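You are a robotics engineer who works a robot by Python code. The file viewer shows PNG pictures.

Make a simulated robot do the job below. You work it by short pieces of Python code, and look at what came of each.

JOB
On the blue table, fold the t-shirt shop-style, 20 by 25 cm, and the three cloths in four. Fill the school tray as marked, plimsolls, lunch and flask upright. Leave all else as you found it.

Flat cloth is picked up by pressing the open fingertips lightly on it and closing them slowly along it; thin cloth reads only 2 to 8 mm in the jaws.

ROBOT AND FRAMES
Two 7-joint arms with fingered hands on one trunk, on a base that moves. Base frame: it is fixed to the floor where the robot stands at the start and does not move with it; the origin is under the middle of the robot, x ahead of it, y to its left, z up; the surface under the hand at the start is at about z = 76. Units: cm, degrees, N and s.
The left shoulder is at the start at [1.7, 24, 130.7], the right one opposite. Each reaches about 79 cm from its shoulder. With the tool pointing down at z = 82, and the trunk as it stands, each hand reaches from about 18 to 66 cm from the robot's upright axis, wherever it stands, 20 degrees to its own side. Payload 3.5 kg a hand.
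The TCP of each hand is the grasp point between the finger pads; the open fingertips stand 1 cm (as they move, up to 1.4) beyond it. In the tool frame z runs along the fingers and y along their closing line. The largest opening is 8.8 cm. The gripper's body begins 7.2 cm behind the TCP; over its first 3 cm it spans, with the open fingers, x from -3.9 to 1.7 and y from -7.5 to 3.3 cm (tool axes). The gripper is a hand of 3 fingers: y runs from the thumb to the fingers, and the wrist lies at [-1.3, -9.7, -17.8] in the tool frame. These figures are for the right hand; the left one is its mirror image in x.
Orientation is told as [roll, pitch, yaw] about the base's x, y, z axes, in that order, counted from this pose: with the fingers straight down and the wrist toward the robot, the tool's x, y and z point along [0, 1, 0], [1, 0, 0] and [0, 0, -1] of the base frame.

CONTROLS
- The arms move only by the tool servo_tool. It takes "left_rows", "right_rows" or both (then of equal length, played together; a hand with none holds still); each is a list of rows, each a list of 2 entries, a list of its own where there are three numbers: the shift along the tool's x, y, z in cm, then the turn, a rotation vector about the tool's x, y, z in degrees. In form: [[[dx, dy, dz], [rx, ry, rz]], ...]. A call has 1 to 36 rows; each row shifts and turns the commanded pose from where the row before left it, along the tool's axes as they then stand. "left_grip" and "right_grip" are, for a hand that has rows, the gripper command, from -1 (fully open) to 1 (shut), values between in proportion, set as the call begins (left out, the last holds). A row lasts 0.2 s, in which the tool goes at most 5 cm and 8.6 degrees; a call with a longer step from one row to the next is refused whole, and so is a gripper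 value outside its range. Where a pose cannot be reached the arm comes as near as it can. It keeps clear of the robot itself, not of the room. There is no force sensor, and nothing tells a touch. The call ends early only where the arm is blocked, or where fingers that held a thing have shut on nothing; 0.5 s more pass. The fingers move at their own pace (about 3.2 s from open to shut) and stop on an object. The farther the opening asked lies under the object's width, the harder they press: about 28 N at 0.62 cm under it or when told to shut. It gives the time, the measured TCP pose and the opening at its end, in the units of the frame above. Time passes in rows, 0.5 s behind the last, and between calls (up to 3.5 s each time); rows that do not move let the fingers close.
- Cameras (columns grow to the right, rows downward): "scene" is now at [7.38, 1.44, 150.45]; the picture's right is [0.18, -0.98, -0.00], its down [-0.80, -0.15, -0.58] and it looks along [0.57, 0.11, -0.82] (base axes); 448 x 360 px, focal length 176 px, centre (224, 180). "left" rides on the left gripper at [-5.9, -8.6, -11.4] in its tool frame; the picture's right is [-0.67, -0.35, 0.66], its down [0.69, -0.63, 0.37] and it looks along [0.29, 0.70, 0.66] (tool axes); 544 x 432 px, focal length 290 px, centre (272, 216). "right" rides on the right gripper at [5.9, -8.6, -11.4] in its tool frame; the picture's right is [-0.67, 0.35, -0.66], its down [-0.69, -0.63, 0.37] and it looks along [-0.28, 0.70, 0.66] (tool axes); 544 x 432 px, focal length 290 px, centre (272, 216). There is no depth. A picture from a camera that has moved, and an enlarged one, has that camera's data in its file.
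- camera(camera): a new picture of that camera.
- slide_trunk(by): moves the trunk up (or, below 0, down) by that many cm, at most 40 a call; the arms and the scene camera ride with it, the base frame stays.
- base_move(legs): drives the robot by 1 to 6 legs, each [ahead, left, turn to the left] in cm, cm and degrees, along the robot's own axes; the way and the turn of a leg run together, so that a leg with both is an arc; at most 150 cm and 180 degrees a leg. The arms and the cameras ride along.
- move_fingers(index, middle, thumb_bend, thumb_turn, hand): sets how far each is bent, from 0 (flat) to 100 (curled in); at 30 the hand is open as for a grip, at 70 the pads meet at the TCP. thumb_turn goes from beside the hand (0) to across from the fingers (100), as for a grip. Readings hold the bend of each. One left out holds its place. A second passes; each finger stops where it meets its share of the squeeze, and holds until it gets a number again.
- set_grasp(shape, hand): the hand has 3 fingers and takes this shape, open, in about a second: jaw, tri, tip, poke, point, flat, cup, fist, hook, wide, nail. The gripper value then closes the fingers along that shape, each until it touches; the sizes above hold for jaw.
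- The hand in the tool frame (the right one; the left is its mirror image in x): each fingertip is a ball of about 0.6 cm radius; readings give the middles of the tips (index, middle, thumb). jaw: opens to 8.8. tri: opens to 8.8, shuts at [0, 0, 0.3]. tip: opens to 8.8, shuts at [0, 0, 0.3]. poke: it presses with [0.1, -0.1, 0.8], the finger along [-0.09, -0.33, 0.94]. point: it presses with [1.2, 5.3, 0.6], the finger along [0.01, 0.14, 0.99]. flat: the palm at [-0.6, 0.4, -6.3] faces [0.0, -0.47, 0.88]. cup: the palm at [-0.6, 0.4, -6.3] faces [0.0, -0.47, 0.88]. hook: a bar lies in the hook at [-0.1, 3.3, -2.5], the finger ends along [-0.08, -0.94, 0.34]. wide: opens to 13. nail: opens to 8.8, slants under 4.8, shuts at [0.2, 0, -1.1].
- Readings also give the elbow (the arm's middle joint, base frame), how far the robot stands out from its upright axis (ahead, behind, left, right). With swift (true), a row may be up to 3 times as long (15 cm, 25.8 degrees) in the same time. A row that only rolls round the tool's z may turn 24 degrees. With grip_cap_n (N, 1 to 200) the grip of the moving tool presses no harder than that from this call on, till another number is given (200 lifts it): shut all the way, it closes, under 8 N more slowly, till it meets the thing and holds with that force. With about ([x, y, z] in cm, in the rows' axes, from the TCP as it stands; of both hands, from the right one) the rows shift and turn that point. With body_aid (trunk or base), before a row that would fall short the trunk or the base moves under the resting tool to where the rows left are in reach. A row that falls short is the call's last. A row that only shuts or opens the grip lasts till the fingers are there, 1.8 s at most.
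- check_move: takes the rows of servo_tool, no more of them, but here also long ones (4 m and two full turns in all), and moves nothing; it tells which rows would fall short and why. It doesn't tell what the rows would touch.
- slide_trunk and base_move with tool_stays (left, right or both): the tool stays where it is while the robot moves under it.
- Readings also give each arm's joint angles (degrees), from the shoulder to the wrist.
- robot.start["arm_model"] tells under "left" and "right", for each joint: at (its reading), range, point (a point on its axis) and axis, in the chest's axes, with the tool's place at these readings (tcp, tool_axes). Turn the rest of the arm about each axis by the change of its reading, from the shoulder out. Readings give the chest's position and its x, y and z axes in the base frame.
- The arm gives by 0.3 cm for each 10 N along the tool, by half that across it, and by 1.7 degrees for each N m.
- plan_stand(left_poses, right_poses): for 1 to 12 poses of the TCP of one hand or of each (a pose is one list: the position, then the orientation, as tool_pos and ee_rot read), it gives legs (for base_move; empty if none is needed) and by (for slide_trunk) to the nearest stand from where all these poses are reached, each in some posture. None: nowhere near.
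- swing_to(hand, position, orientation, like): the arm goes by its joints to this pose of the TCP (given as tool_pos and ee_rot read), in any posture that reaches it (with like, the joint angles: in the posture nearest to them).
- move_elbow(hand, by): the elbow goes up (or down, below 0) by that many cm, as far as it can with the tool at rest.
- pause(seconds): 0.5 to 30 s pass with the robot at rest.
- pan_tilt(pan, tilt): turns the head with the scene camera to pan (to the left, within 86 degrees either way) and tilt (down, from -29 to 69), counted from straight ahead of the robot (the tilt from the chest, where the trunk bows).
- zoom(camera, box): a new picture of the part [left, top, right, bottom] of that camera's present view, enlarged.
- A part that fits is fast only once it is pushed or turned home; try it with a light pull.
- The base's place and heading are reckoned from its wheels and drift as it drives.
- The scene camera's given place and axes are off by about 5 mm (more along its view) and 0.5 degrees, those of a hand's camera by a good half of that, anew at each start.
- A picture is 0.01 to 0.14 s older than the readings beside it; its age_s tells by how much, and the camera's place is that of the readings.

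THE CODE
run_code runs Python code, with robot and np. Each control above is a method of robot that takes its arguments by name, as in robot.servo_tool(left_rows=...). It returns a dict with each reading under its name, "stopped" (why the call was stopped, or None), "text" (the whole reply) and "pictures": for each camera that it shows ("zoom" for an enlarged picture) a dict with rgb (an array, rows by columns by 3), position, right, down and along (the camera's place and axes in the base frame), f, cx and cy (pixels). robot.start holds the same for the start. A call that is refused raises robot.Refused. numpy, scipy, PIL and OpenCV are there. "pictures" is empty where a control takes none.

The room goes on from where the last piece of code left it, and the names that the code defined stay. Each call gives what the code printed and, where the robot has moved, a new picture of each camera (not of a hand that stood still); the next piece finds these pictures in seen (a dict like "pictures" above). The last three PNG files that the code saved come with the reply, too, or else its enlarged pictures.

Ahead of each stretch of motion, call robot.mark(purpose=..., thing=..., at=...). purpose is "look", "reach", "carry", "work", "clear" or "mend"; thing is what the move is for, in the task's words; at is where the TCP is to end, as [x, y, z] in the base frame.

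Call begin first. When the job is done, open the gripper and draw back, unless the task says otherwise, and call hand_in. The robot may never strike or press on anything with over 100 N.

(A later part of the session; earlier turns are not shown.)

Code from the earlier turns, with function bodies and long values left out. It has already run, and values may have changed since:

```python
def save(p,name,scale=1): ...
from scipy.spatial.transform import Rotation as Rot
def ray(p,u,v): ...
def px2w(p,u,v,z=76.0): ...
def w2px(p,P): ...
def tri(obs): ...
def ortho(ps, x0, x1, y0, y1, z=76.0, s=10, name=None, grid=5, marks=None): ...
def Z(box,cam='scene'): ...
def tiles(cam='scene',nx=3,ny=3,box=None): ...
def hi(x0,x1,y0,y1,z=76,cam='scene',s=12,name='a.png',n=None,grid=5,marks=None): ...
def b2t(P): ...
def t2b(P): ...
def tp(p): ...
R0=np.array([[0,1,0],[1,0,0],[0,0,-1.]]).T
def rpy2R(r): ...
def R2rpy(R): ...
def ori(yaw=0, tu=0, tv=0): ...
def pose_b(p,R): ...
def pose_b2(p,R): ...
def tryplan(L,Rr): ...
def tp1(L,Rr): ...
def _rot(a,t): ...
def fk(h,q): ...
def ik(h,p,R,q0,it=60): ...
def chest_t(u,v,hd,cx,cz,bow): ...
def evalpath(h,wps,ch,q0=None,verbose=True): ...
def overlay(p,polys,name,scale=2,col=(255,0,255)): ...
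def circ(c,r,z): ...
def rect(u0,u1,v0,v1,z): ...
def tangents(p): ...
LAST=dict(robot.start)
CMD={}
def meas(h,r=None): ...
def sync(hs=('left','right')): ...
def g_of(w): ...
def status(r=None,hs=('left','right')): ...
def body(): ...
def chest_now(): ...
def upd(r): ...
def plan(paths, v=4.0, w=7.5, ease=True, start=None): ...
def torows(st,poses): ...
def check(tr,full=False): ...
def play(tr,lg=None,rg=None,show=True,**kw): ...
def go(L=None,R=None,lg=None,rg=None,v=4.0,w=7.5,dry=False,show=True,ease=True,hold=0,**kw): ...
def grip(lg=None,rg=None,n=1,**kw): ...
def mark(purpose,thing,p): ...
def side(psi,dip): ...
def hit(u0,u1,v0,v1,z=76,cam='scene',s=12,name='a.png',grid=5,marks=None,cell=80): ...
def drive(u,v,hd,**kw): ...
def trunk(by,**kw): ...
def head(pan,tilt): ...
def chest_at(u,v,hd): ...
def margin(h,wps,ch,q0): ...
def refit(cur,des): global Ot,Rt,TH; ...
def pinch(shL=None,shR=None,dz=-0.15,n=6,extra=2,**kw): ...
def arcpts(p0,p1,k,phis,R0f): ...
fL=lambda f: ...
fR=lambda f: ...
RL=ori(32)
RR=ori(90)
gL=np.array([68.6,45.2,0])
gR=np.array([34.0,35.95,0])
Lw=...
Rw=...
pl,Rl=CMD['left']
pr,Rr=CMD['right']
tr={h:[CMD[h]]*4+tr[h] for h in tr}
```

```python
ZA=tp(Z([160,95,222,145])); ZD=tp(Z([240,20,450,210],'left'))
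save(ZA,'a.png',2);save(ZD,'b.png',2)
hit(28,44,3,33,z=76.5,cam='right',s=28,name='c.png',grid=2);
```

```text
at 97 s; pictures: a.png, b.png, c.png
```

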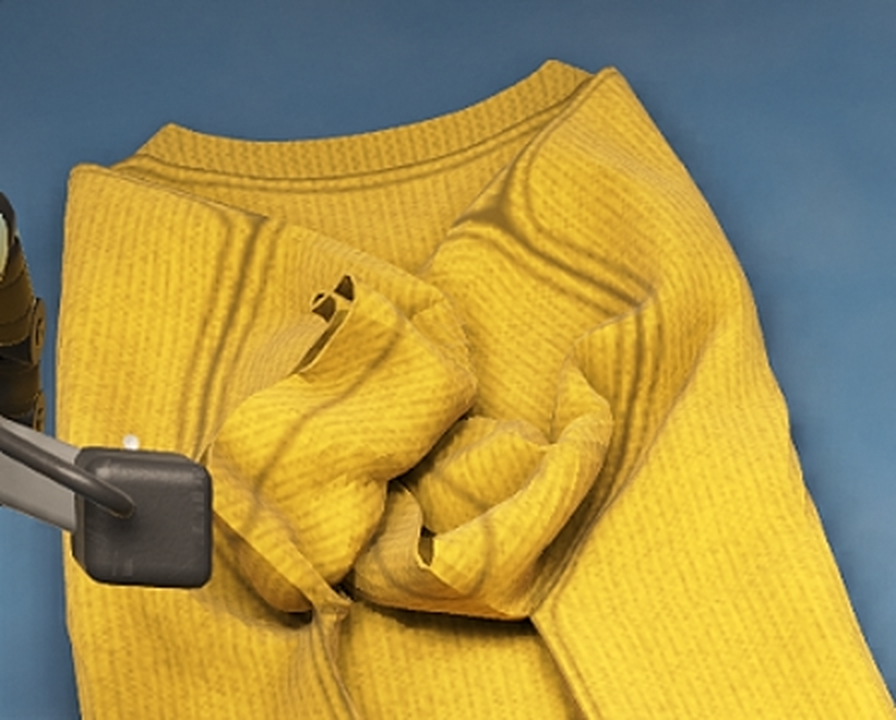

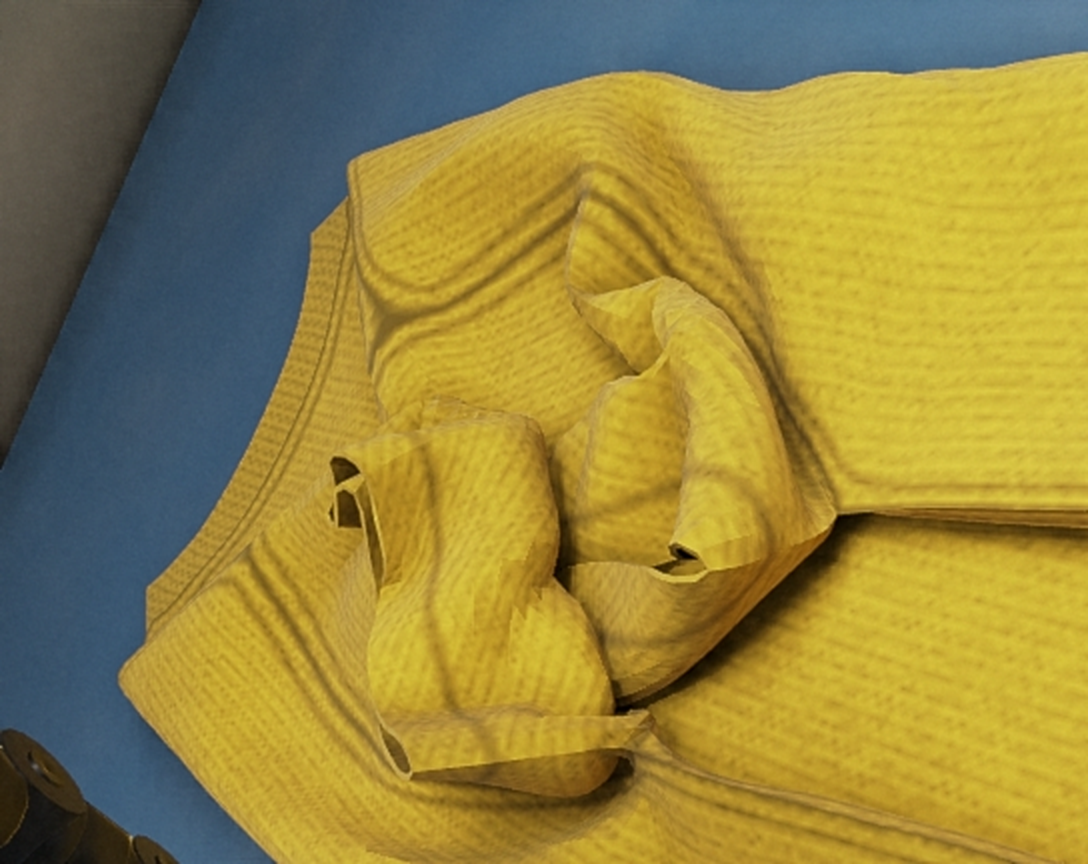

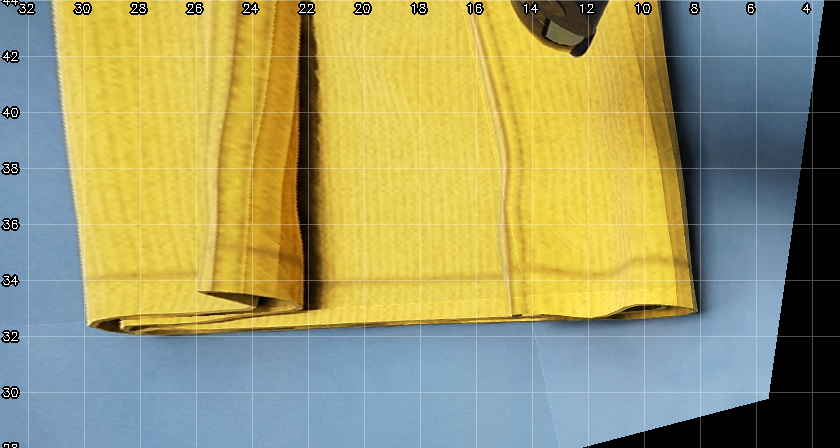

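```python
for nm,a,b in [('Lcuff up',(352,277),(333,459)),('Lcuff low',(200,470),(410,775)),('Rcuff',(430,567),(705,572)),('Rarmpit',(530,615),(835,514)),('Larmpit',(348,603),(645,715)),('neckL',(170,125),(148,588)),('neckR',(553,60),(311,236)),('Rridge',(575,345),(575,295)),('seam',(490,218),(385,322))]:
    X,e=tri([(ZA,a[0]/2,a[1]/2),(ZD,b[0]/2,b[1]/2)]); print(nm,np.round(X,2),np.round(e,2))
```

```text
Lcuff up [69.87 21.2  81.02] [0. 0.]
Lcuff low [75.02 27.29 69.54] [0.26 0.26]
Rcuff [60.71 20.88 80.04] [0.12 0.12]
Rarmpit [60.92 18.73 77.29] [0.11 0.11]
Larmpit [62.08 23.22 77.73] [0.12 0.12]
neckL [82.8  25.71 75.76] [0.01 0.01]
neckR [82.72 14.19 75.74] [0.02 0.02]
Rridge [69.07 15.81 77.84] [0.17 0.17]
seam [73.88 17.26 78.39] [0.01 0.01]
at 97 s; pictures: none, as the robot has not moved
```

```python
mark('work','t-shirt',[62,26,79])
r=upd(robot.set_grasp(shape='flat',hand='left')); print(r['left_fingertips'],r['left_bend'])
def oriP(yaw,pitch,roll=0):
    # yaw about vertical, then pitch (fingers lean toward the hand's own forward, +y) and roll about that forward axis
    return Rot.from_euler('z',yaw,degrees=True).as_matrix()@Rot.from_euler('y',-pitch,degrees=True).as_matrix()@Rot.from_euler('x',roll,degrees=True).as_matrix()@R0
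for pit in (14,18,22):
    R=oriP(-60,pit)
    print(pit,'tips',np.round([R@np.array(t) for t in r['left_fingertips']],1).tolist(),'palm',np.round(R@[0.6,0.4,-6.3],1),'cam',np.round(R@[-5.9,-8.6,-11.4],1),'wrist',np.round(R@[1.3,-9.7,-17.8],1))
save(Z([100,80,200,160]),'a.png',2)
```

```text
[[-1.01, 7.88, -1.81], [0.82, 8.65, -1.27], [-3.88, 4.4, -3.71]] [4.0, 2.0, 72.0, 24.0]
14 tips [[2.7, -6.7, 3.7], [4.8, -6.6, 3.3], [-1.7, -4.9, 4.7]] palm [-0.   1.3  6.2] cam [-10.7   6.7   9. ] wrist [-5.7 12.5 14.9]
18 tips [[2.6, -6.5, 4.2], [4.6, -6.4, 3.9], [-1.8, -4.6, 4.9]] palm [-0.3  1.7  6.1] cam [-11.    7.2   8.2] wrist [-6.2 13.4 13.9]
22 tips [[2.4, -6.2, 4.6], [4.5, -6.1, 4.4], [-2.0, -4.3, 5.1]] palm [-0.5  2.   6. ] cam [-11.2   7.7   7.3] wrist [-6.7 14.2 12.9]
at 97 s; pictures: scene, left, a.png
```

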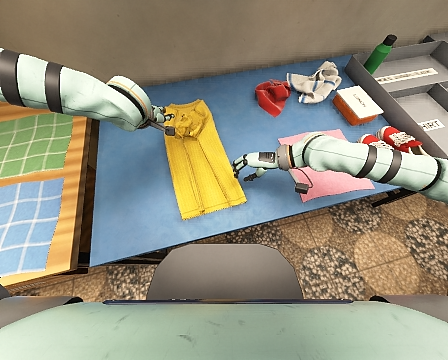

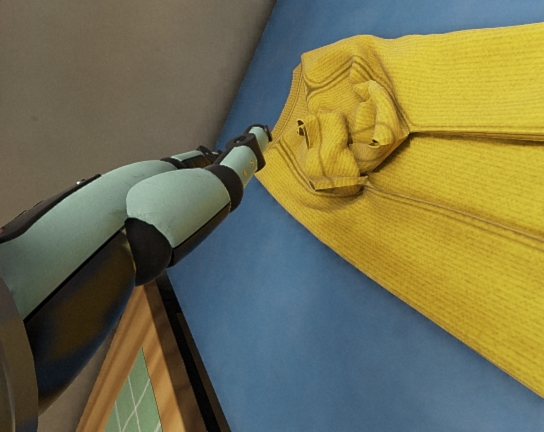

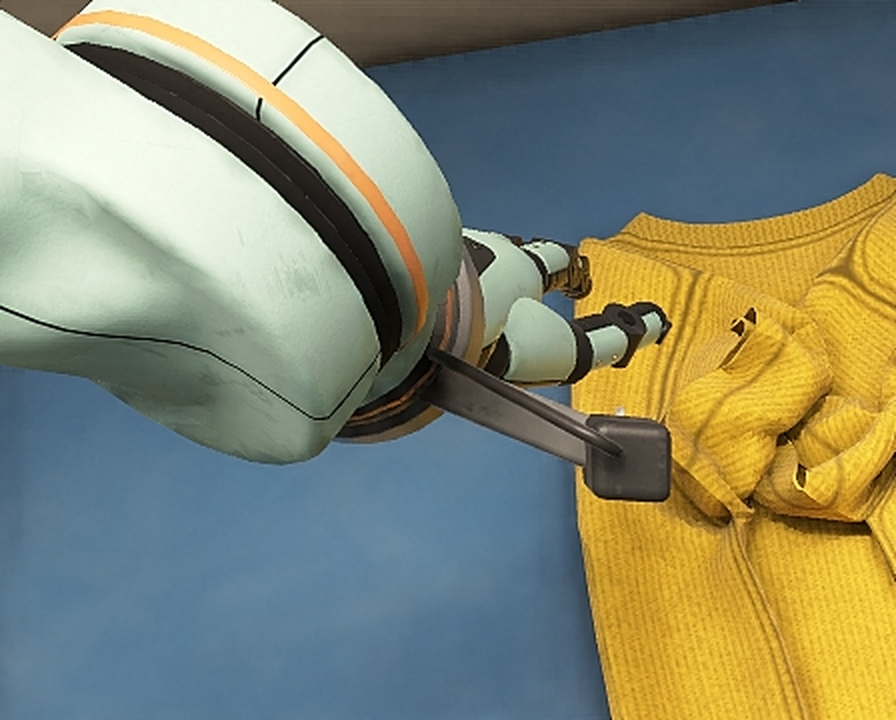

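```python
Rp=oriP(-60,22)
wp=[([64,27,82],oriP(-50,18)),([66.2,26.2,78.5],Rp),([66.2,26.2,74.3],Rp)]
go(L=wp,v=[4,3,1.5],hold=1)
save(Z([150,85,240,160]),'a.png',2)
wp=[([65.5,25.5,78.3],Rp),([62.3,21.6,78.3],Rp),([62.3,21.6,74.2],Rp)]
go(L=wp,v=[2.5,2.5,1.5],hold=1)
go(L=[([61,24,81],Rp),([52,32,86],oriP(-40,8))],v=[3,4],lg=g_of(4))
ZA=tp(Z([160,95,222,145])); ZD=tp(robot.camera(camera='left')['pictures']['left'])
save(ZA,'b.png',2)
```

```text
left p [66.29 26.2  74.31] dev [ 0.09 -0.    0.01] rdev 0.1 w 0.0 q [ 64  56 -84  76   0   9  72] elb [ 42  57 103]
    tips [[68.72, 19.84, 79.46], [70.82, 19.95, 79.19], [64.89, 22.09, 79.83]] bend [0.0, 0.0, 70.0, 0.0]
left p [62.35 21.57 74.19] dev [ 0.05 -0.03 -0.01] rdev 0.1 w 0.0 q [ 63  54 -82  86   2  -4  75] elb [ 42  56 102]
    tips [[64.78, 15.22, 79.34], [66.88, 15.32, 79.07], [60.9, 17.31, 79.69]] bend [0.0, 0.0, 70.0, 0.0]
left p [51.98 32.03 86.11] dev [-0.02  0.03  0.11] rdev 0.2 w 0.0 q [  87   84 -102  133   34  -44   93] elb [ 38  65 117]
    tips [[57.27, 26.24, 89.48], [59.12, 27.12, 88.98], [53.06, 26.74, 90.74]] bend [0.0, 0.0, 70.0, 0.0]
at 104 s; pictures: scene, left, a.png, b.png
```

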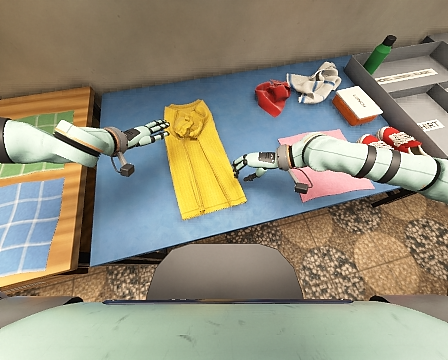

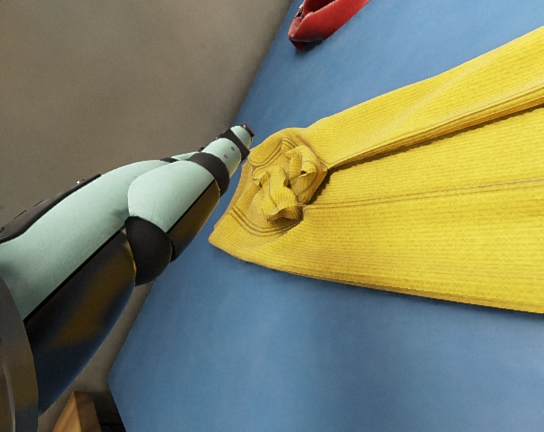

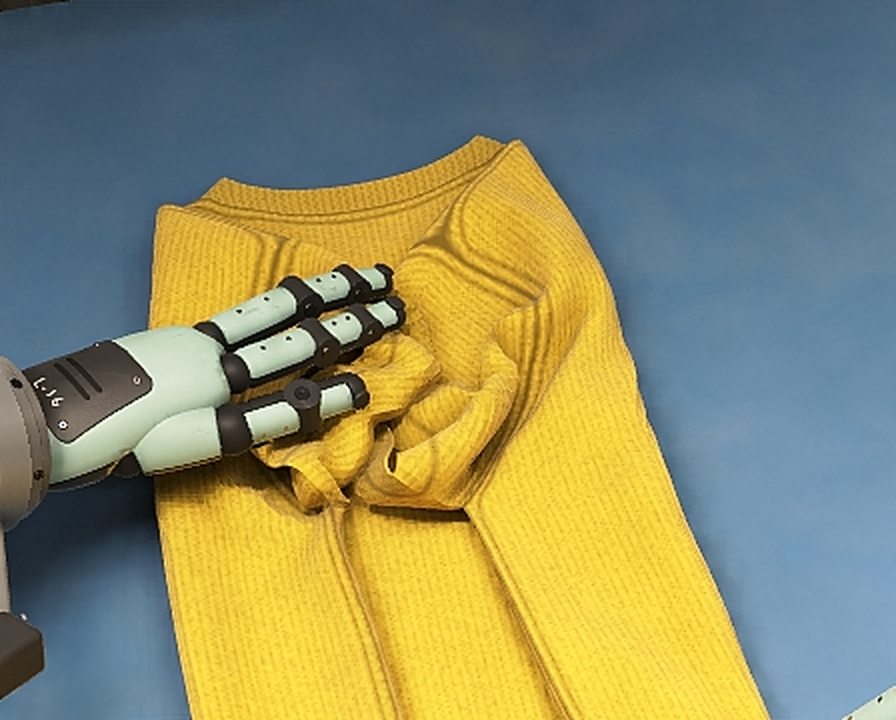

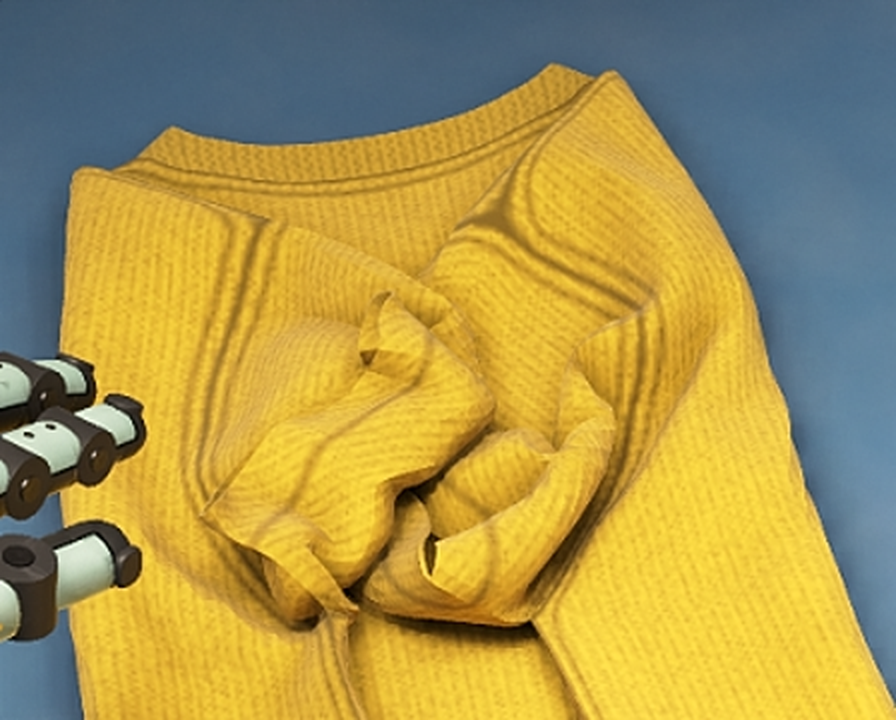

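```python
mark('reach','t-shirt',[34.5,18,77.5])
upd(robot.set_grasp(shape='jaw',hand='left'))
drive(3.5,18.5,2)
status()
V5=hit(22,90,-5,45,z=76.4,s=12,name='c.png')
```

```text
base(t) [ 3.5 18.7] hd 2.5 chest [  6.1  18.8 112.4] bow 9.9 trunk [-20.2, 25.3] out [52.0, 25.0, 57.0, 53.0] head [-0.1, 54.9] t 106.6
left p [48.16 41.38 86.06] dev [0. 0. 0.] rdev 0.0 w 7.99 q [  87   84 -102  133   34  -44   93] elb [ 25  69 117]
    tips [[52.17, 39.12, 86.4], [53.19, 40.2, 86.44], [43.63, 43.27, 85.32]] bend [32.0, 29.0, 37.0, 98.0]
right p [41.46 15.33 83.99] dev [0. 0. 0.] rdev 0.0 w 1.59 q [ 49  61 -61 121 100 -32 -13] elb [ 30 -27 101]
    tips [[41.29, 16.8, 84.37], [42.71, 16.57, 84.0], [41.1, 14.08, 83.16]] bend [63.0, 63.0, 63.0, 100.0]
at 107 s; pictures: scene, right, left, c.png
```

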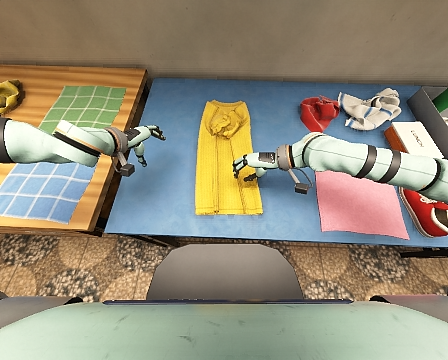

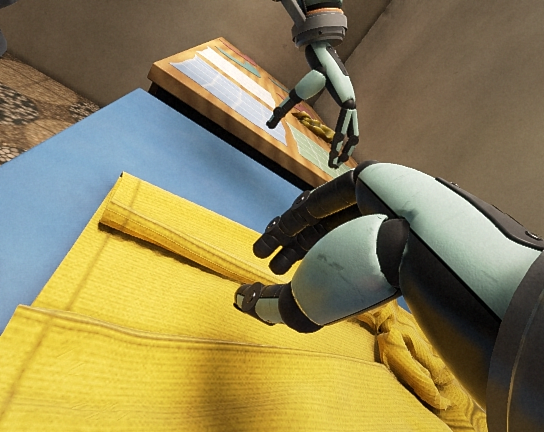

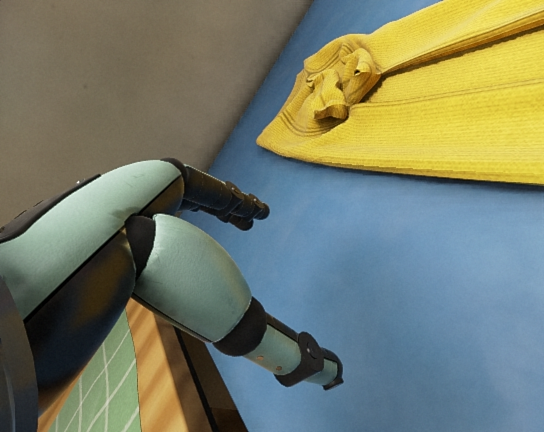

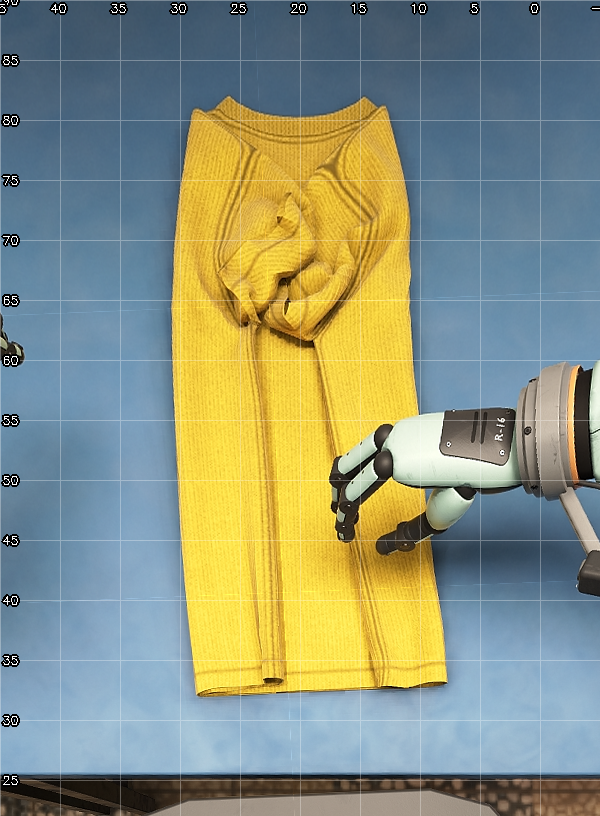

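```python
def both(u,z,yaw,tu,vc,half,du=0):
    return ([u-du,vc+half,z],ori(-yaw,tu)),([u+du,vc-half,z],ori(yaw,tu))
seq=[both(34.2,81,18,8,18.2,8.1,0.3),both(34.2,77.2,18,8,18.2,8.1,0.3),both(34,88,22,8,18.5,8.1),both(35,97,28,10,19,8.1),both(48,99,22,5,19.5,8.1),both(60,90,18,-8,20,8.1),both(68,79.5,15,-18,20,8.1)]
Lw=[s[0] for s in seq];Rw=[s[1] for s in seq]
evalpath('left',Lw,chest_now(),LAST['left_joint angles']);evalpath('right',Rw,chest_now(),LAST['right_joint angles'])
go(L=Lw,R=Rw,dry=True);
```

```text
left [33.9 26.3 81. ] err 5.5 28 q [ 119   45 -131  133   48  -40  115] elb [ 38  51 125] wr [ 36  34 102]
left [33.9 26.3 77.2] err 5.9 29 q [ 110   48 -131  133   36  -43  115] elb [ 38  54 120] wr [35 36 98]
left [34.  26.6 88. ] err 5.9 24 q [ 132   41 -131  133   59  -37  115] elb [ 36  47 130] wr [ 36  31 107]
left [35.  27.1 97. ] err 9.5 21 q [ 132   56 -131  133   46  -24  106] elb [ 33  55 131] wr [ 39  36 110]
left [48.  27.6 99. ] err 0.0 0 q [ 144   53 -130  133   63  -44  116] elb [ 30  52 135] wr [ 38  32 116]
left [60.  28.1 90. ] err 0.0 0 q [ 130   35 -138   94  104  -20   66] elb [ 38  45 129] wr [ 54  32 109]
left [68.  28.1 79.5] err 0.0 0 q [  98   23 -114   45  132  -49   32] elb [ 41  43 111] wr [65 32 99]
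right [34.5 10.1 81. ] err 3.6 4 q [-12  -3 -37 138   1 -94  33] elb [ 2 -2 83] wr [25  9 95]
right [34.5 10.1 77.2] err 0.0 0 q [-16   6 -34 141   7 -85  33] elb [ 0 -7 84] wr [23  6 94]
right [34.  10.4 88. ] err 4.8 10 q [  -1  -19  -38  141    8 -126   33] elb [ 7  6 84] wr [ 27  12 104]
right [35.  10.9 97. ] err 7.3 11 q [  21  -19  -37  141   28 -155   54] elb [17  7 85] wr [ 28  14 110]
right [48.  11.4 99. ] err 1.4 5 q [  38  -19   -4  136   50 -155   51] elb [25  8 88] wr [ 37   7 114]
right [60.  11.9 90. ] err 0.0 0 q [  51   -5    3   97   51 -135   50] elb [32  2 90] wr [ 54   8 109]
right [68.  11.9 79.5] err 0.0 0 q [ 63   5  -3  52  45 -99  36] elb [38 -1 96] wr [65  8 99]
27 rows: left hand would fall short: row 4, 5, 6, 7, 8, 12, 13, 14, 15, 25, 26, 27 (row 4: the arm would meet the robot's body; short by 3.0 cm and 1.0 degrees; another posture of the arm reaches the last pose; with body_aid the robot looks for a place from which the rows are in reach)
right hand would fall short: row 5, 6, 7, 8, 9, 12, 13, 14, 15, 16, 26, 27 (row 5: joint 4 at its end (1 is at the shoulder); short by 0.4 cm and 3.0 degrees; another posture of the arm reaches the last pose; with body_aid the robot looks for a place from which the rows are in reach)
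left fingertips at the last pose, as now bent (base frame): [[65.0, 40.5, 77.8], [65.3, 41.9, 77.6], [55.8, 41.6, 80.8]]
right fingertips at the last pose, as now bent (base frame): [[64.9, 26.5, 78.8], [65.6, 25.3, 78.7], [62.7, 24.8, 79.7]]
at 109 s; pictures: scene
```

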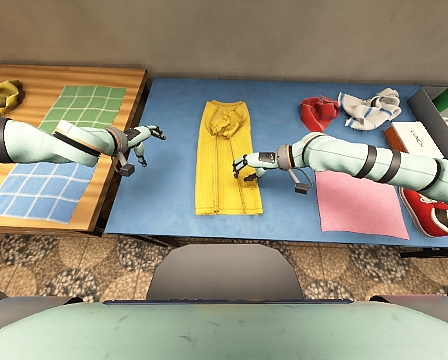

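```python
def chest_sl(u,v,hd,sl):
    f=max(0,-sl)/18; return chest_t(u,v,hd,-2.6+4.9*f**1.5,130.66+sl,1+9*f**1.5)
seq=[both(34.2,77.2,18,8,18.2,8.1,0.3),both(34,90,25,8,18.5,8.1),both(35,102,30,15,19,8.1),both(46,98,22,5,19.5,8.1),both(55,89,18,-6,20,8.1),both(61,79.5,15,-15,20,8.1)]
Rw=[s[1] for s in seq]
for sl in (0,-4,-7,-10):
    print(sl); evalpath('right',Rw,chest_sl(3.5,18.7,2.5,sl),[5,20,-5,125,55,-110,45])
```

```text
0
right [34.5 10.1 77.2] err 0.0 0 q [-15   8 -32  98  -7 -44  33] elb [  0  -8 101] wr [23  6 94]
right [34.  10.4 90. ] err 0.0 0 q [-15  12 -32 125  13 -73  28] elb [  0 -10 101] wr [ 23   5 106]
right [ 35.   10.9 102. ] err 0.0 0 q [-20 -14 -25 142  20 -93   1] elb [ -2   3 102] wr [ 23   5 117]
right [46.  11.4 98. ] err 0.0 0 q [  6 -12 -11 116  24 -99  19] elb [ 11   2 102] wr [ 36   7 115]
right [55.  11.9 89. ] err 0.0 0 q [ 26  -7  -3  78  24 -84  22] elb [ 21   0 105] wr [ 48   8 108]
right [61.  11.9 79.5] err 1.3 3 q [ 54   6 -49  23  59 -45  26] elb [ 32  -1 114] wr [ 55   8 100]
-4
right [34.5 10.1 77.2] err 0.0 0 q [-16  10 -33 108  -3 -53  34] elb [-1 -9 97] wr [23  6 94]
right [34.  10.4 90. ] err 0.0 0 q [-14  10 -32 133  17 -84  30] elb [ 0 -9 97] wr [ 23   5 106]
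right [ 35.   10.9 102. ] err 5.7 10 q [  16   10  -34  133   43 -125   56] elb [17 -8 98] wr [ 29  10 117]
right [46.  11.4 98. ] err 0.0 0 q [  20   15  -26  122   44 -109   54] elb [ 19 -10  99] wr [ 36   7 115]
right [55.  11.9 89. ] err 0.0 0 q [ 32  13 -26  86  44 -90  46] elb [ 25  -8 102] wr [ 48   8 108]
right [61.  11.9 79.5] err 0.0 0 q [ 52   5 -27  32  46 -61  27] elb [ 32  -2 109] wr [57  8 99]
-7
right [34.5 10.1 77.2] err 0.0 0 q [-16  11 -34 116   0 -60  35] elb [ -1 -10  95] wr [23  6 94]
right [34.  10.4 90. ] err 0.0 0 q [-13   8 -31 139  20 -93  31] elb [ 1 -8 94] wr [ 23   5 106]
right [ 35.   10.9 102. ] err 4.8 9 q [  21    8  -32  139   55 -142   67] elb [19 -6 96] wr [ 29   9 118]
right [46.  11.4 98. ] err 0.0 0 q [  25   18  -26  126   52 -118   63] elb [ 22 -11  98] wr [ 36   7 115]
right [55.  11.9 89. ] err 0.0 0 q [ 35  16 -27  92  49 -97  52] elb [ 26 -10 100] wr [ 48   8 108]
right [61.  11.9 79.5] err 0.0 0 q [ 49  10 -29  47  48 -72  36] elb [ 32  -4 104] wr [57  8 99]
-10
right [34.5 10.1 77.2] err 0.0 0 q [-15  12 -34 123   2 -67  37] elb [  0 -10  92] wr [23  6 94]
right [34.  10.4 90. ] err 2.8 3 q [  -1   12  -36  138   25 -105   46] elb [  8 -10  91] wr [ 26   7 105]
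right [ 35.   10.9 102. ] err 6.1 11 q [  34   12  -31  138   83 -161   93] elb [26 -7 96] wr [ 31  10 118]
right [46.  11.4 98. ] err 0.0 0 q [  25    6  -18  130   54 -132   60] elb [22 -6 93] wr [ 36   7 115]
right [55.  11.9 89. ] err 0.0 0 q [  34   10  -18   97   49 -108   51] elb [26 -7 96] wr [ 48   8 108]
right [61.  11.9 79.5] err 0.0 0 q [ 46   9 -20  59  46 -84  39] elb [ 31  -4 100] wr [57  8 99]
at 109 s; pictures: none, as the robot has not moved
```

```python
trunk(18,tool_stays='both'); status()
seq=[both(34.2,81,18,8,18.2,8.1,0.3),both(34.2,77.2,18,8,18.2,8.1,0.3),both(34,90,25,8,18.5,8.1),both(35.5,101,30,10,19,8.1),both(46,98,22,5,19.5,8.1),both(55,89,18,-6,20,8.1)]
Lw=[s[0] for s in seq];Rw=[s[1] for s in seq]
go(L=Lw,R=Rw,dry=True);
```

```text
base(t) [ 3.5 18.7] hd 2.5 chest [  1.5  18.6 130.5] bow 1.1 trunk [-38.2, 7.3] out [52.0, 25.0, 52.0, 45.0] head [-0.1, 54.9] t 114.5
left p [48.15 41.32 85.94] dev [0. 0. 0.] rdev 0.0 w 7.99 q [ 55  57 -98  98   3 -32 103] elb [ 25  64 122]
    tips [[52.31, 38.91, 86.3], [53.17, 40.13, 86.32], [43.62, 43.2, 85.2]] bend [31.0, 29.0, 37.0, 97.0]
right p [41.46 15.35 83.87] dev [0. 0. 0.] rdev 0.0 w 1.59 q [ 29  34 -58  78 123 -42 -60] elb [ 23 -18 108]
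    tips [[41.28, 16.82, 84.25], [42.7, 16.58, 83.88], [41.09, 14.09, 83.04]] bend [63.0, 63.0, 63.0, 100.0]
24 rows: every row is in reach
left fingertips at the last pose, as now bent (base frame): [[52.5, 37.6, 88.3], [52.9, 39.0, 88.3], [42.9, 39.1, 89.5]]
right fingertips at the last pose, as now bent (base frame): [[52.3, 23.8, 88.7], [53.0, 22.6, 88.7], [50.0, 21.9, 89.0]]
at 115 s; pictures: scene
```

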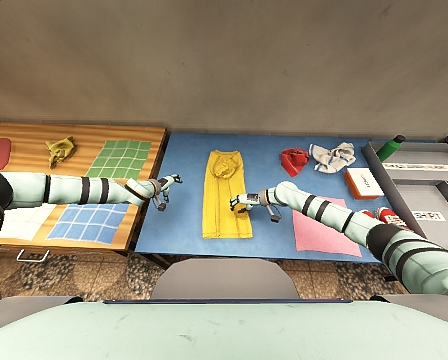

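```python
go(L=Lw[:1],R=Rw[:1],lg=g_of(3.2),rg=g_of(3.2))
hit(26,44,16,36,z=76.6,cam='left',s=30,name='a.png',grid=2)
hit(26,44,0,20,z=76.6,cam='right',s=30,name='b.png',grid=2);
```

```text
left p [33.88 26.3  81.07] dev [-0.02  0.    0.07] rdev 0.4 w 3.13 q [ 36  35 -94 107   6 -78 113] elb [ 21  57 110]
    tips [[35.83, 25.1, 81.09], [36.27, 26.49, 81.13], [31.78, 27.0, 80.48]] bend [55.0, 56.0, 56.0, 100.0]
right p [34.47 10.03 81.12] dev [-0.03 -0.07  0.12] rdev 0.2 w 2.97 q [-17  10 -33 108  -2 -53  34] elb [ -1  -9 102]
    tips [[36.42, 11.2, 81.12], [36.79, 9.89, 81.19], [32.55, 9.41, 80.48]] bend [55.0, 55.0, 57.0, 100.0]
at 119 s; pictures: scene, right, left, a.png, b.png
```

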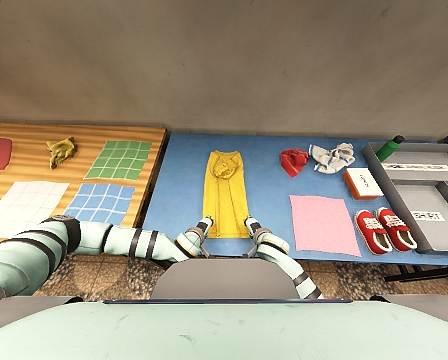

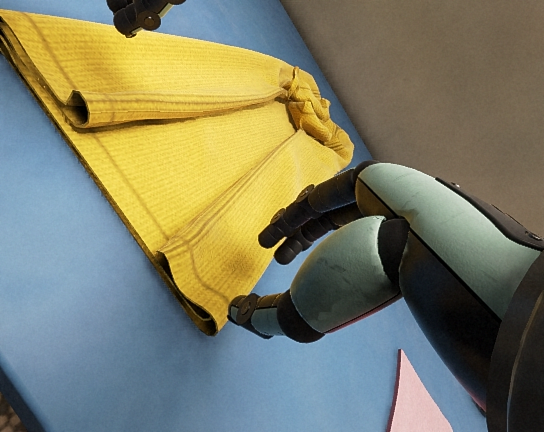

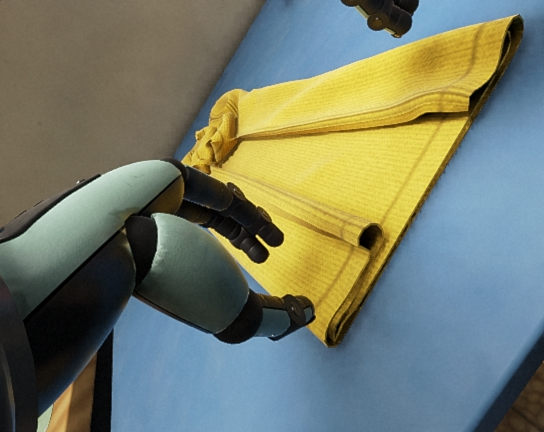

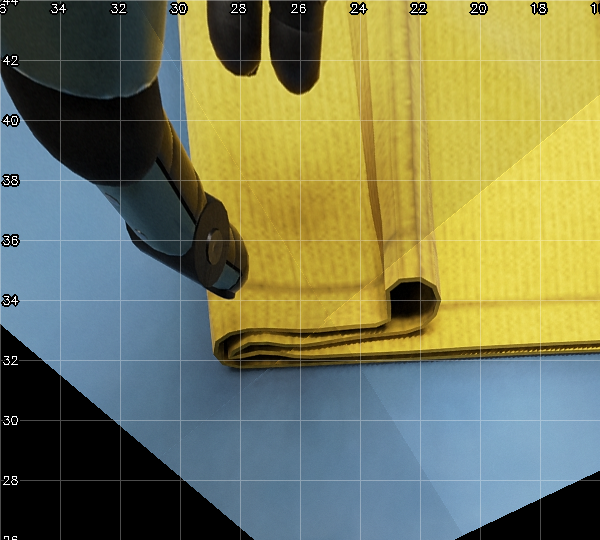

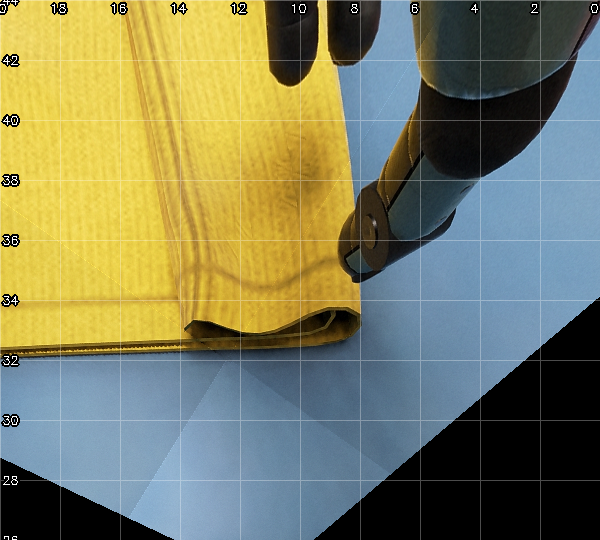

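```python
RL=ori(-15,3);RR=ori(15,3)
gL=np.array([34.7,26.2,0]);gR=np.array([35.2,10.3,0])
go(L=[(gL+[0,0,78.4],RL),(gL+[0,0,77.15],RL)],R=[(gR+[0,0,78.4],RR),(gR+[0,0,77.15],RR)],v=[2,0.7])
mark('work','t-shirt',[62,20,80])
pinch(1.3,1.3)
save(Z([140,170,370,370],'right'),'a.png',1.5);save(Z([180,170,410,380],'left'),'b.png',1.5)
```

```text
left p [34.67 26.2  77.45] dev [-0.03  0.    0.3 ] rdev 0.2 w 3.13 q [ 36  31 -94  98   9 -72 113] elb [ 22  55 109]
    tips [[36.69, 25.11, 77.3], [37.05, 26.52, 77.3], [32.57, 26.79, 77.15]] bend [55.0, 55.0, 56.0, 100.0]
right p [35.15 10.24 77.36] dev [-0.05 -0.06  0.21] rdev 0.1 w 3.16 q [-10  12 -36  99  -2 -55  45] elb [  3 -10 101]
    tips [[37.14, 11.3, 77.19], [37.44, 9.97, 77.23], [33.14, 9.74, 76.88]] bend [55.0, 56.0, 56.0, 100.0]
left p [35.89 25.89 77.39] dev [-0.07  0.03  0.39] rdev 0.2 w 0.0 q [ 37  30 -93  95  10 -70 112] elb [ 23  54 109]
    tips [[35.87, 25.26, 76.99], [35.94, 26.96, 77.21], [34.87, 26.14, 77.14]] bend [71.0, 72.0, 66.0, 100.0]
right p [36.36 10.66 77.41] dev [-0.09  0.02  0.41] rdev 0.2 w 0.0 q [ -6  13 -38  97   0 -56  48] elb [  5 -11 101]
    tips [[36.36, 11.14, 77.1], [36.89, 9.79, 77.05], [35.24, 10.24, 77.0]] bend [70.0, 71.0, 70.0, 100.0]
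at 123 s; pictures: scene, right, left, a.png, b.png
```

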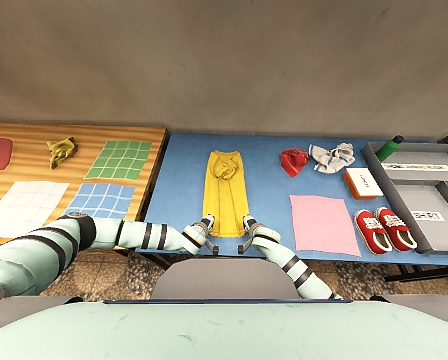

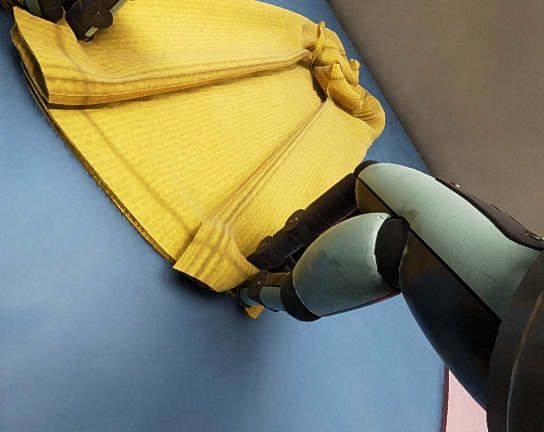

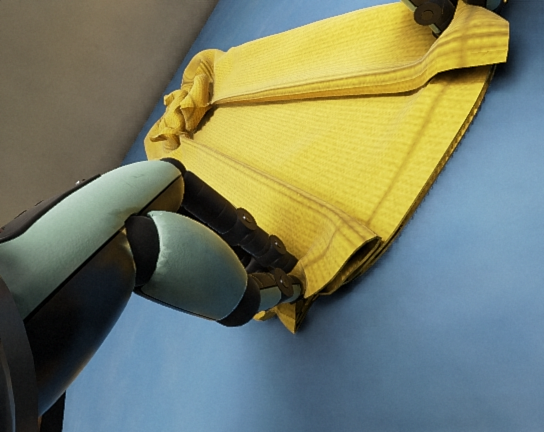

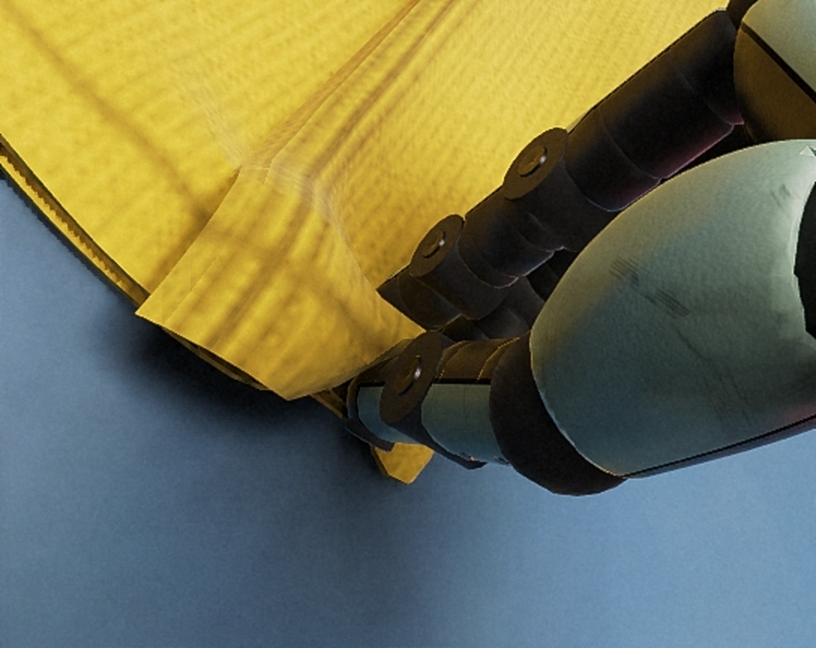

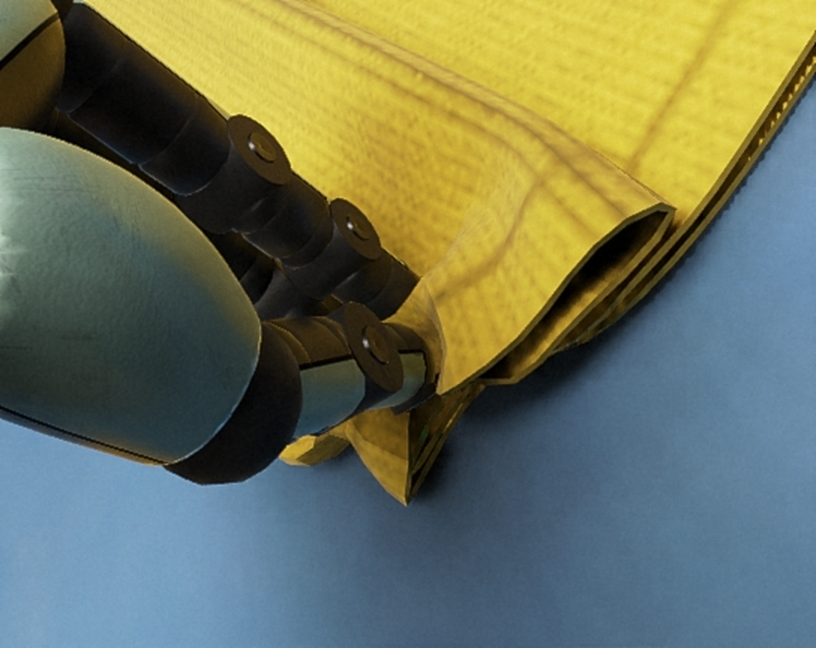

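```python
seq=[both(35.8,83,17,4,18.3,7.7,0.2),both(35,91,22,6,18.6,7.8),both(35.5,99,26,8,19,7.8)]
go(L=[s[0] for s in seq],R=[s[1] for s in seq],v=3)
save(Z([170,135,280,265]),'a.png',2)
hit(25,90,-5,45,z=76.2,s=12,name='c.png');
```

```text
left p [35.56 26.86 99.1 ] dev [0.06 0.06 0.1 ] rdev 0.3 w 0.0 q [ 51  48 -83 137  37 -94 105] elb [ 26  61 119]
    tips [[35.56, 26.43, 98.68], [35.68, 27.82, 98.94], [34.84, 27.11, 98.74]] bend [70.0, 73.0, 68.0, 100.0]
right p [35.49 11.16 99.1 ] dev [-0.01 -0.04  0.1 ] rdev 0.4 w 0.0 q [  -4   13  -34  138   27 -102   43] elb [  6 -10 101]
    tips [[35.51, 11.7, 98.85], [36.2, 10.4, 98.82], [34.54, 10.76, 98.61]] bend [70.0, 70.0, 69.0, 100.0]
at 126 s; pictures: scene, right, left, a.png, c.png
```

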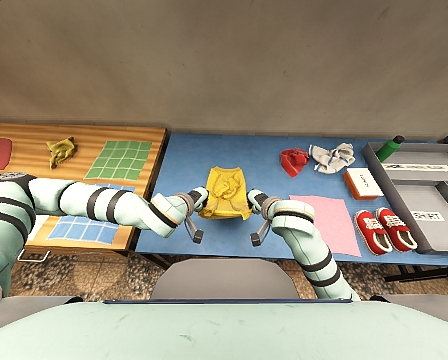

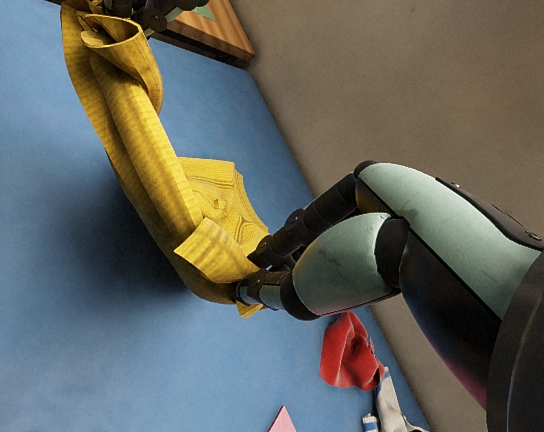

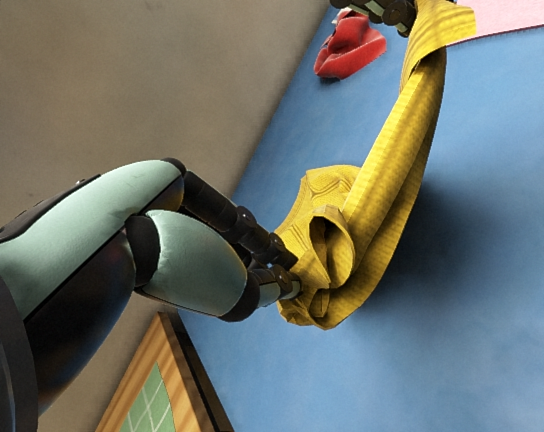

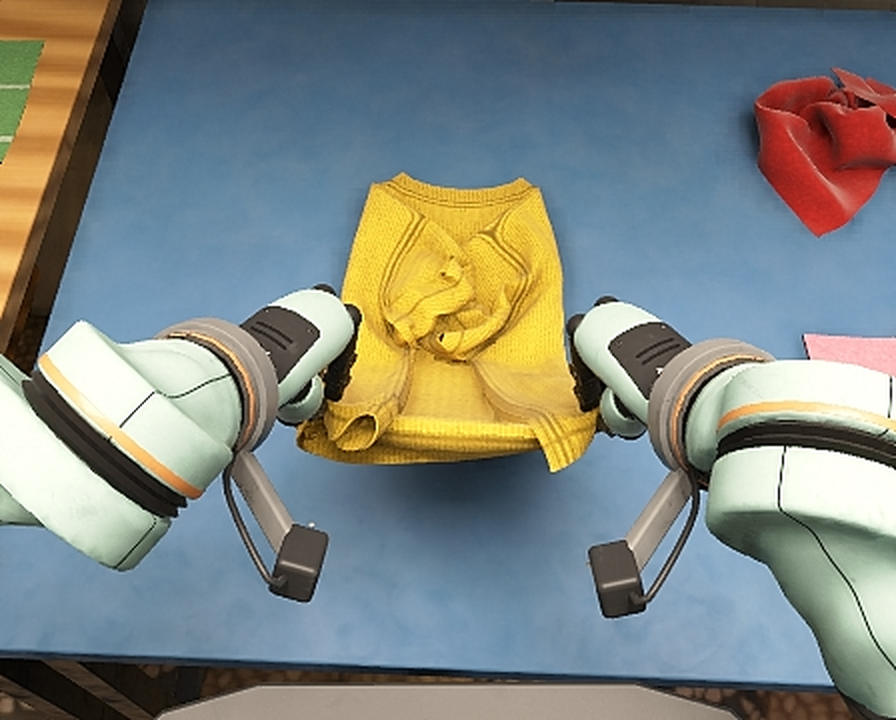

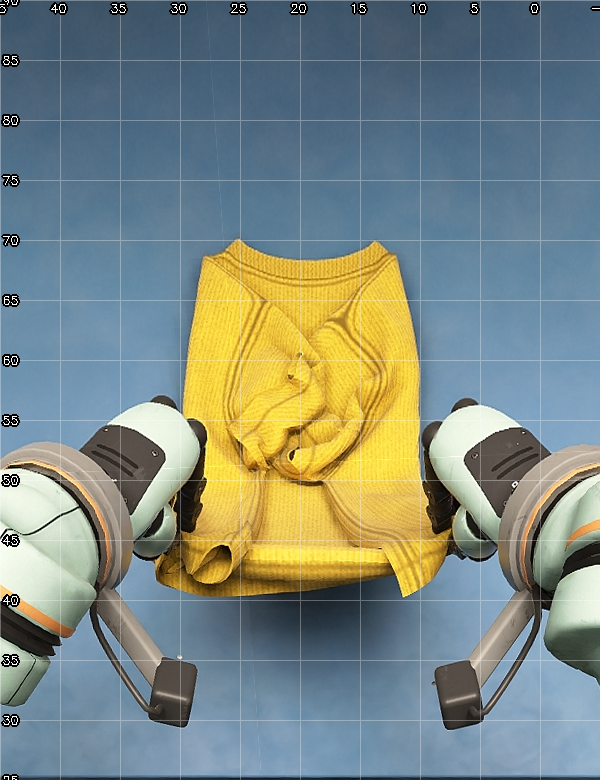

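```python
seq=[both(44,98.3,22,2,19.3,7.8),both(52,93.5,18,-6,19.4,7.8)]
go(L=[s[0] for s in seq],R=[s[1] for s in seq],v=3)
trunk(-14,tool_stays='both'); status()
seq=[both(58,88,16,-14,19.4,7.8),both(62.3,83,15,-22,19.4,7.8),both(64.2,80.2,15,-26,19.4,7.8)]
go(L=[s[0] for s in seq],R=[s[1] for s in seq],v=2.5,dry=True);
```

```text
left p [52.05 27.2  93.7 ] dev [0.05 0.   0.2 ] rdev 0.3 w 0.0 q [ 62  38 -80  92  60 -63  78] elb [ 31  55 121]
    tips [[52.01, 26.77, 93.28], [52.01, 28.17, 93.53], [51.15, 27.38, 93.63]] bend [70.0, 73.0, 68.0, 100.0]
right p [52.   11.52 93.62] dev [ 0.   -0.08  0.12] rdev 0.3 w 0.0 q [ 26  13 -25  95  44 -96  48] elb [ 22  -9 105]
    tips [[52.03, 12.06, 93.37], [52.52, 10.68, 93.18], [50.92, 11.26, 93.38]] bend [70.0, 70.0, 70.0, 100.0]
base(t) [ 3.5 18.7] hd 2.5 chest [  4.7  18.7 116.6] bow 7.1 trunk [-24.2, 21.3] out [53.0, 25.0, 44.0, 30.0] head [-0.1, 54.9] t 130.7
left p [52.04 27.25 93.77] dev [0. 0. 0.] rdev 0.0 w 0.0 q [ 81  51 -74 113  80 -80  88] elb [ 35  58 116]
    tips [[52.0, 26.82, 93.35], [52.0, 28.22, 93.6], [51.14, 27.43, 93.7]] bend [70.0, 73.0, 68.0, 100.0]
right p [52.04 11.58 93.72] dev [0. 0. 0.] rdev 0.0 w 0.0 q [  38    5  -12  115   67 -143   70] elb [28 -4 92]
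    tips [[52.06, 12.13, 93.47], [52.55, 10.75, 93.28], [50.95, 11.32, 93.48]] bend [70.0, 70.0, 70.0, 100.0]
9 rows: every row is in reach
left fingertips at the last pose, as now bent (base frame): [[57.0, 39.1, 79.6], [56.5, 40.6, 79.9], [56.1, 39.6, 80.2]]
right fingertips at the last pose, as now bent (base frame): [[60.2, 24.8, 79.8], [60.8, 23.5, 79.5], [59.3, 23.8, 80.2]]
at 131 s; pictures: scene, right, left
```

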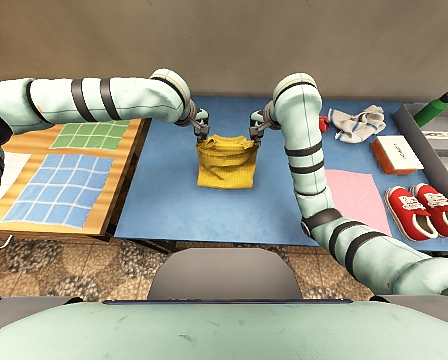

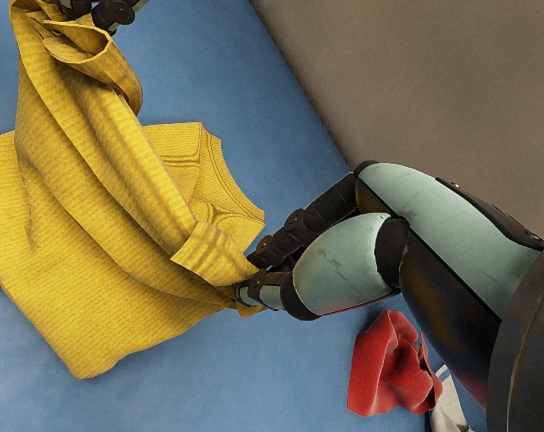

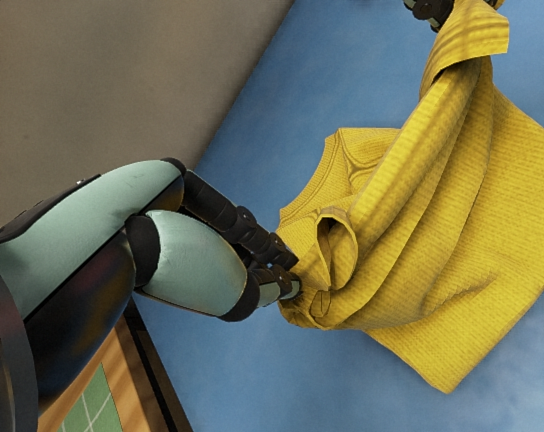

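```python
seq=[both(58,88,16,-14,19.4,8.1),both(62.3,83,15,-22,19.4,8.3),both(64.2,80.2,15,-26,19.4,8.3)]
go(L=[s[0] for s in seq],R=[s[1] for s in seq],v=2.5)
save(Z([180,100,280,200]),'a.png',2)
hit(35,80,0,40,z=76.6,s=16,name='c.png');
```

```text
left p [64.19 27.77 79.99] dev [-0.01  0.07 -0.21] rdev 0.3 w 0.0 q [ 78  17 -69  34 101 -74  36] elb [ 38  43 108]
    tips [[64.03, 27.34, 79.6], [64.03, 28.74, 79.86], [63.41, 28.02, 80.19]] bend [70.0, 73.0, 69.0, 100.0]
right p [64.2  11.03 80.03] dev [ 0.   -0.07 -0.17] rdev 0.2 w 0.0 q [ 61  10 -17  46  60 -97  40] elb [ 37  -3 101]
    tips [[64.07, 11.51, 79.82], [64.49, 10.16, 79.47], [63.07, 10.61, 80.19]] bend [71.0, 71.0, 70.0, 100.0]
at 134 s; pictures: scene, right, left, a.png, c.png
```

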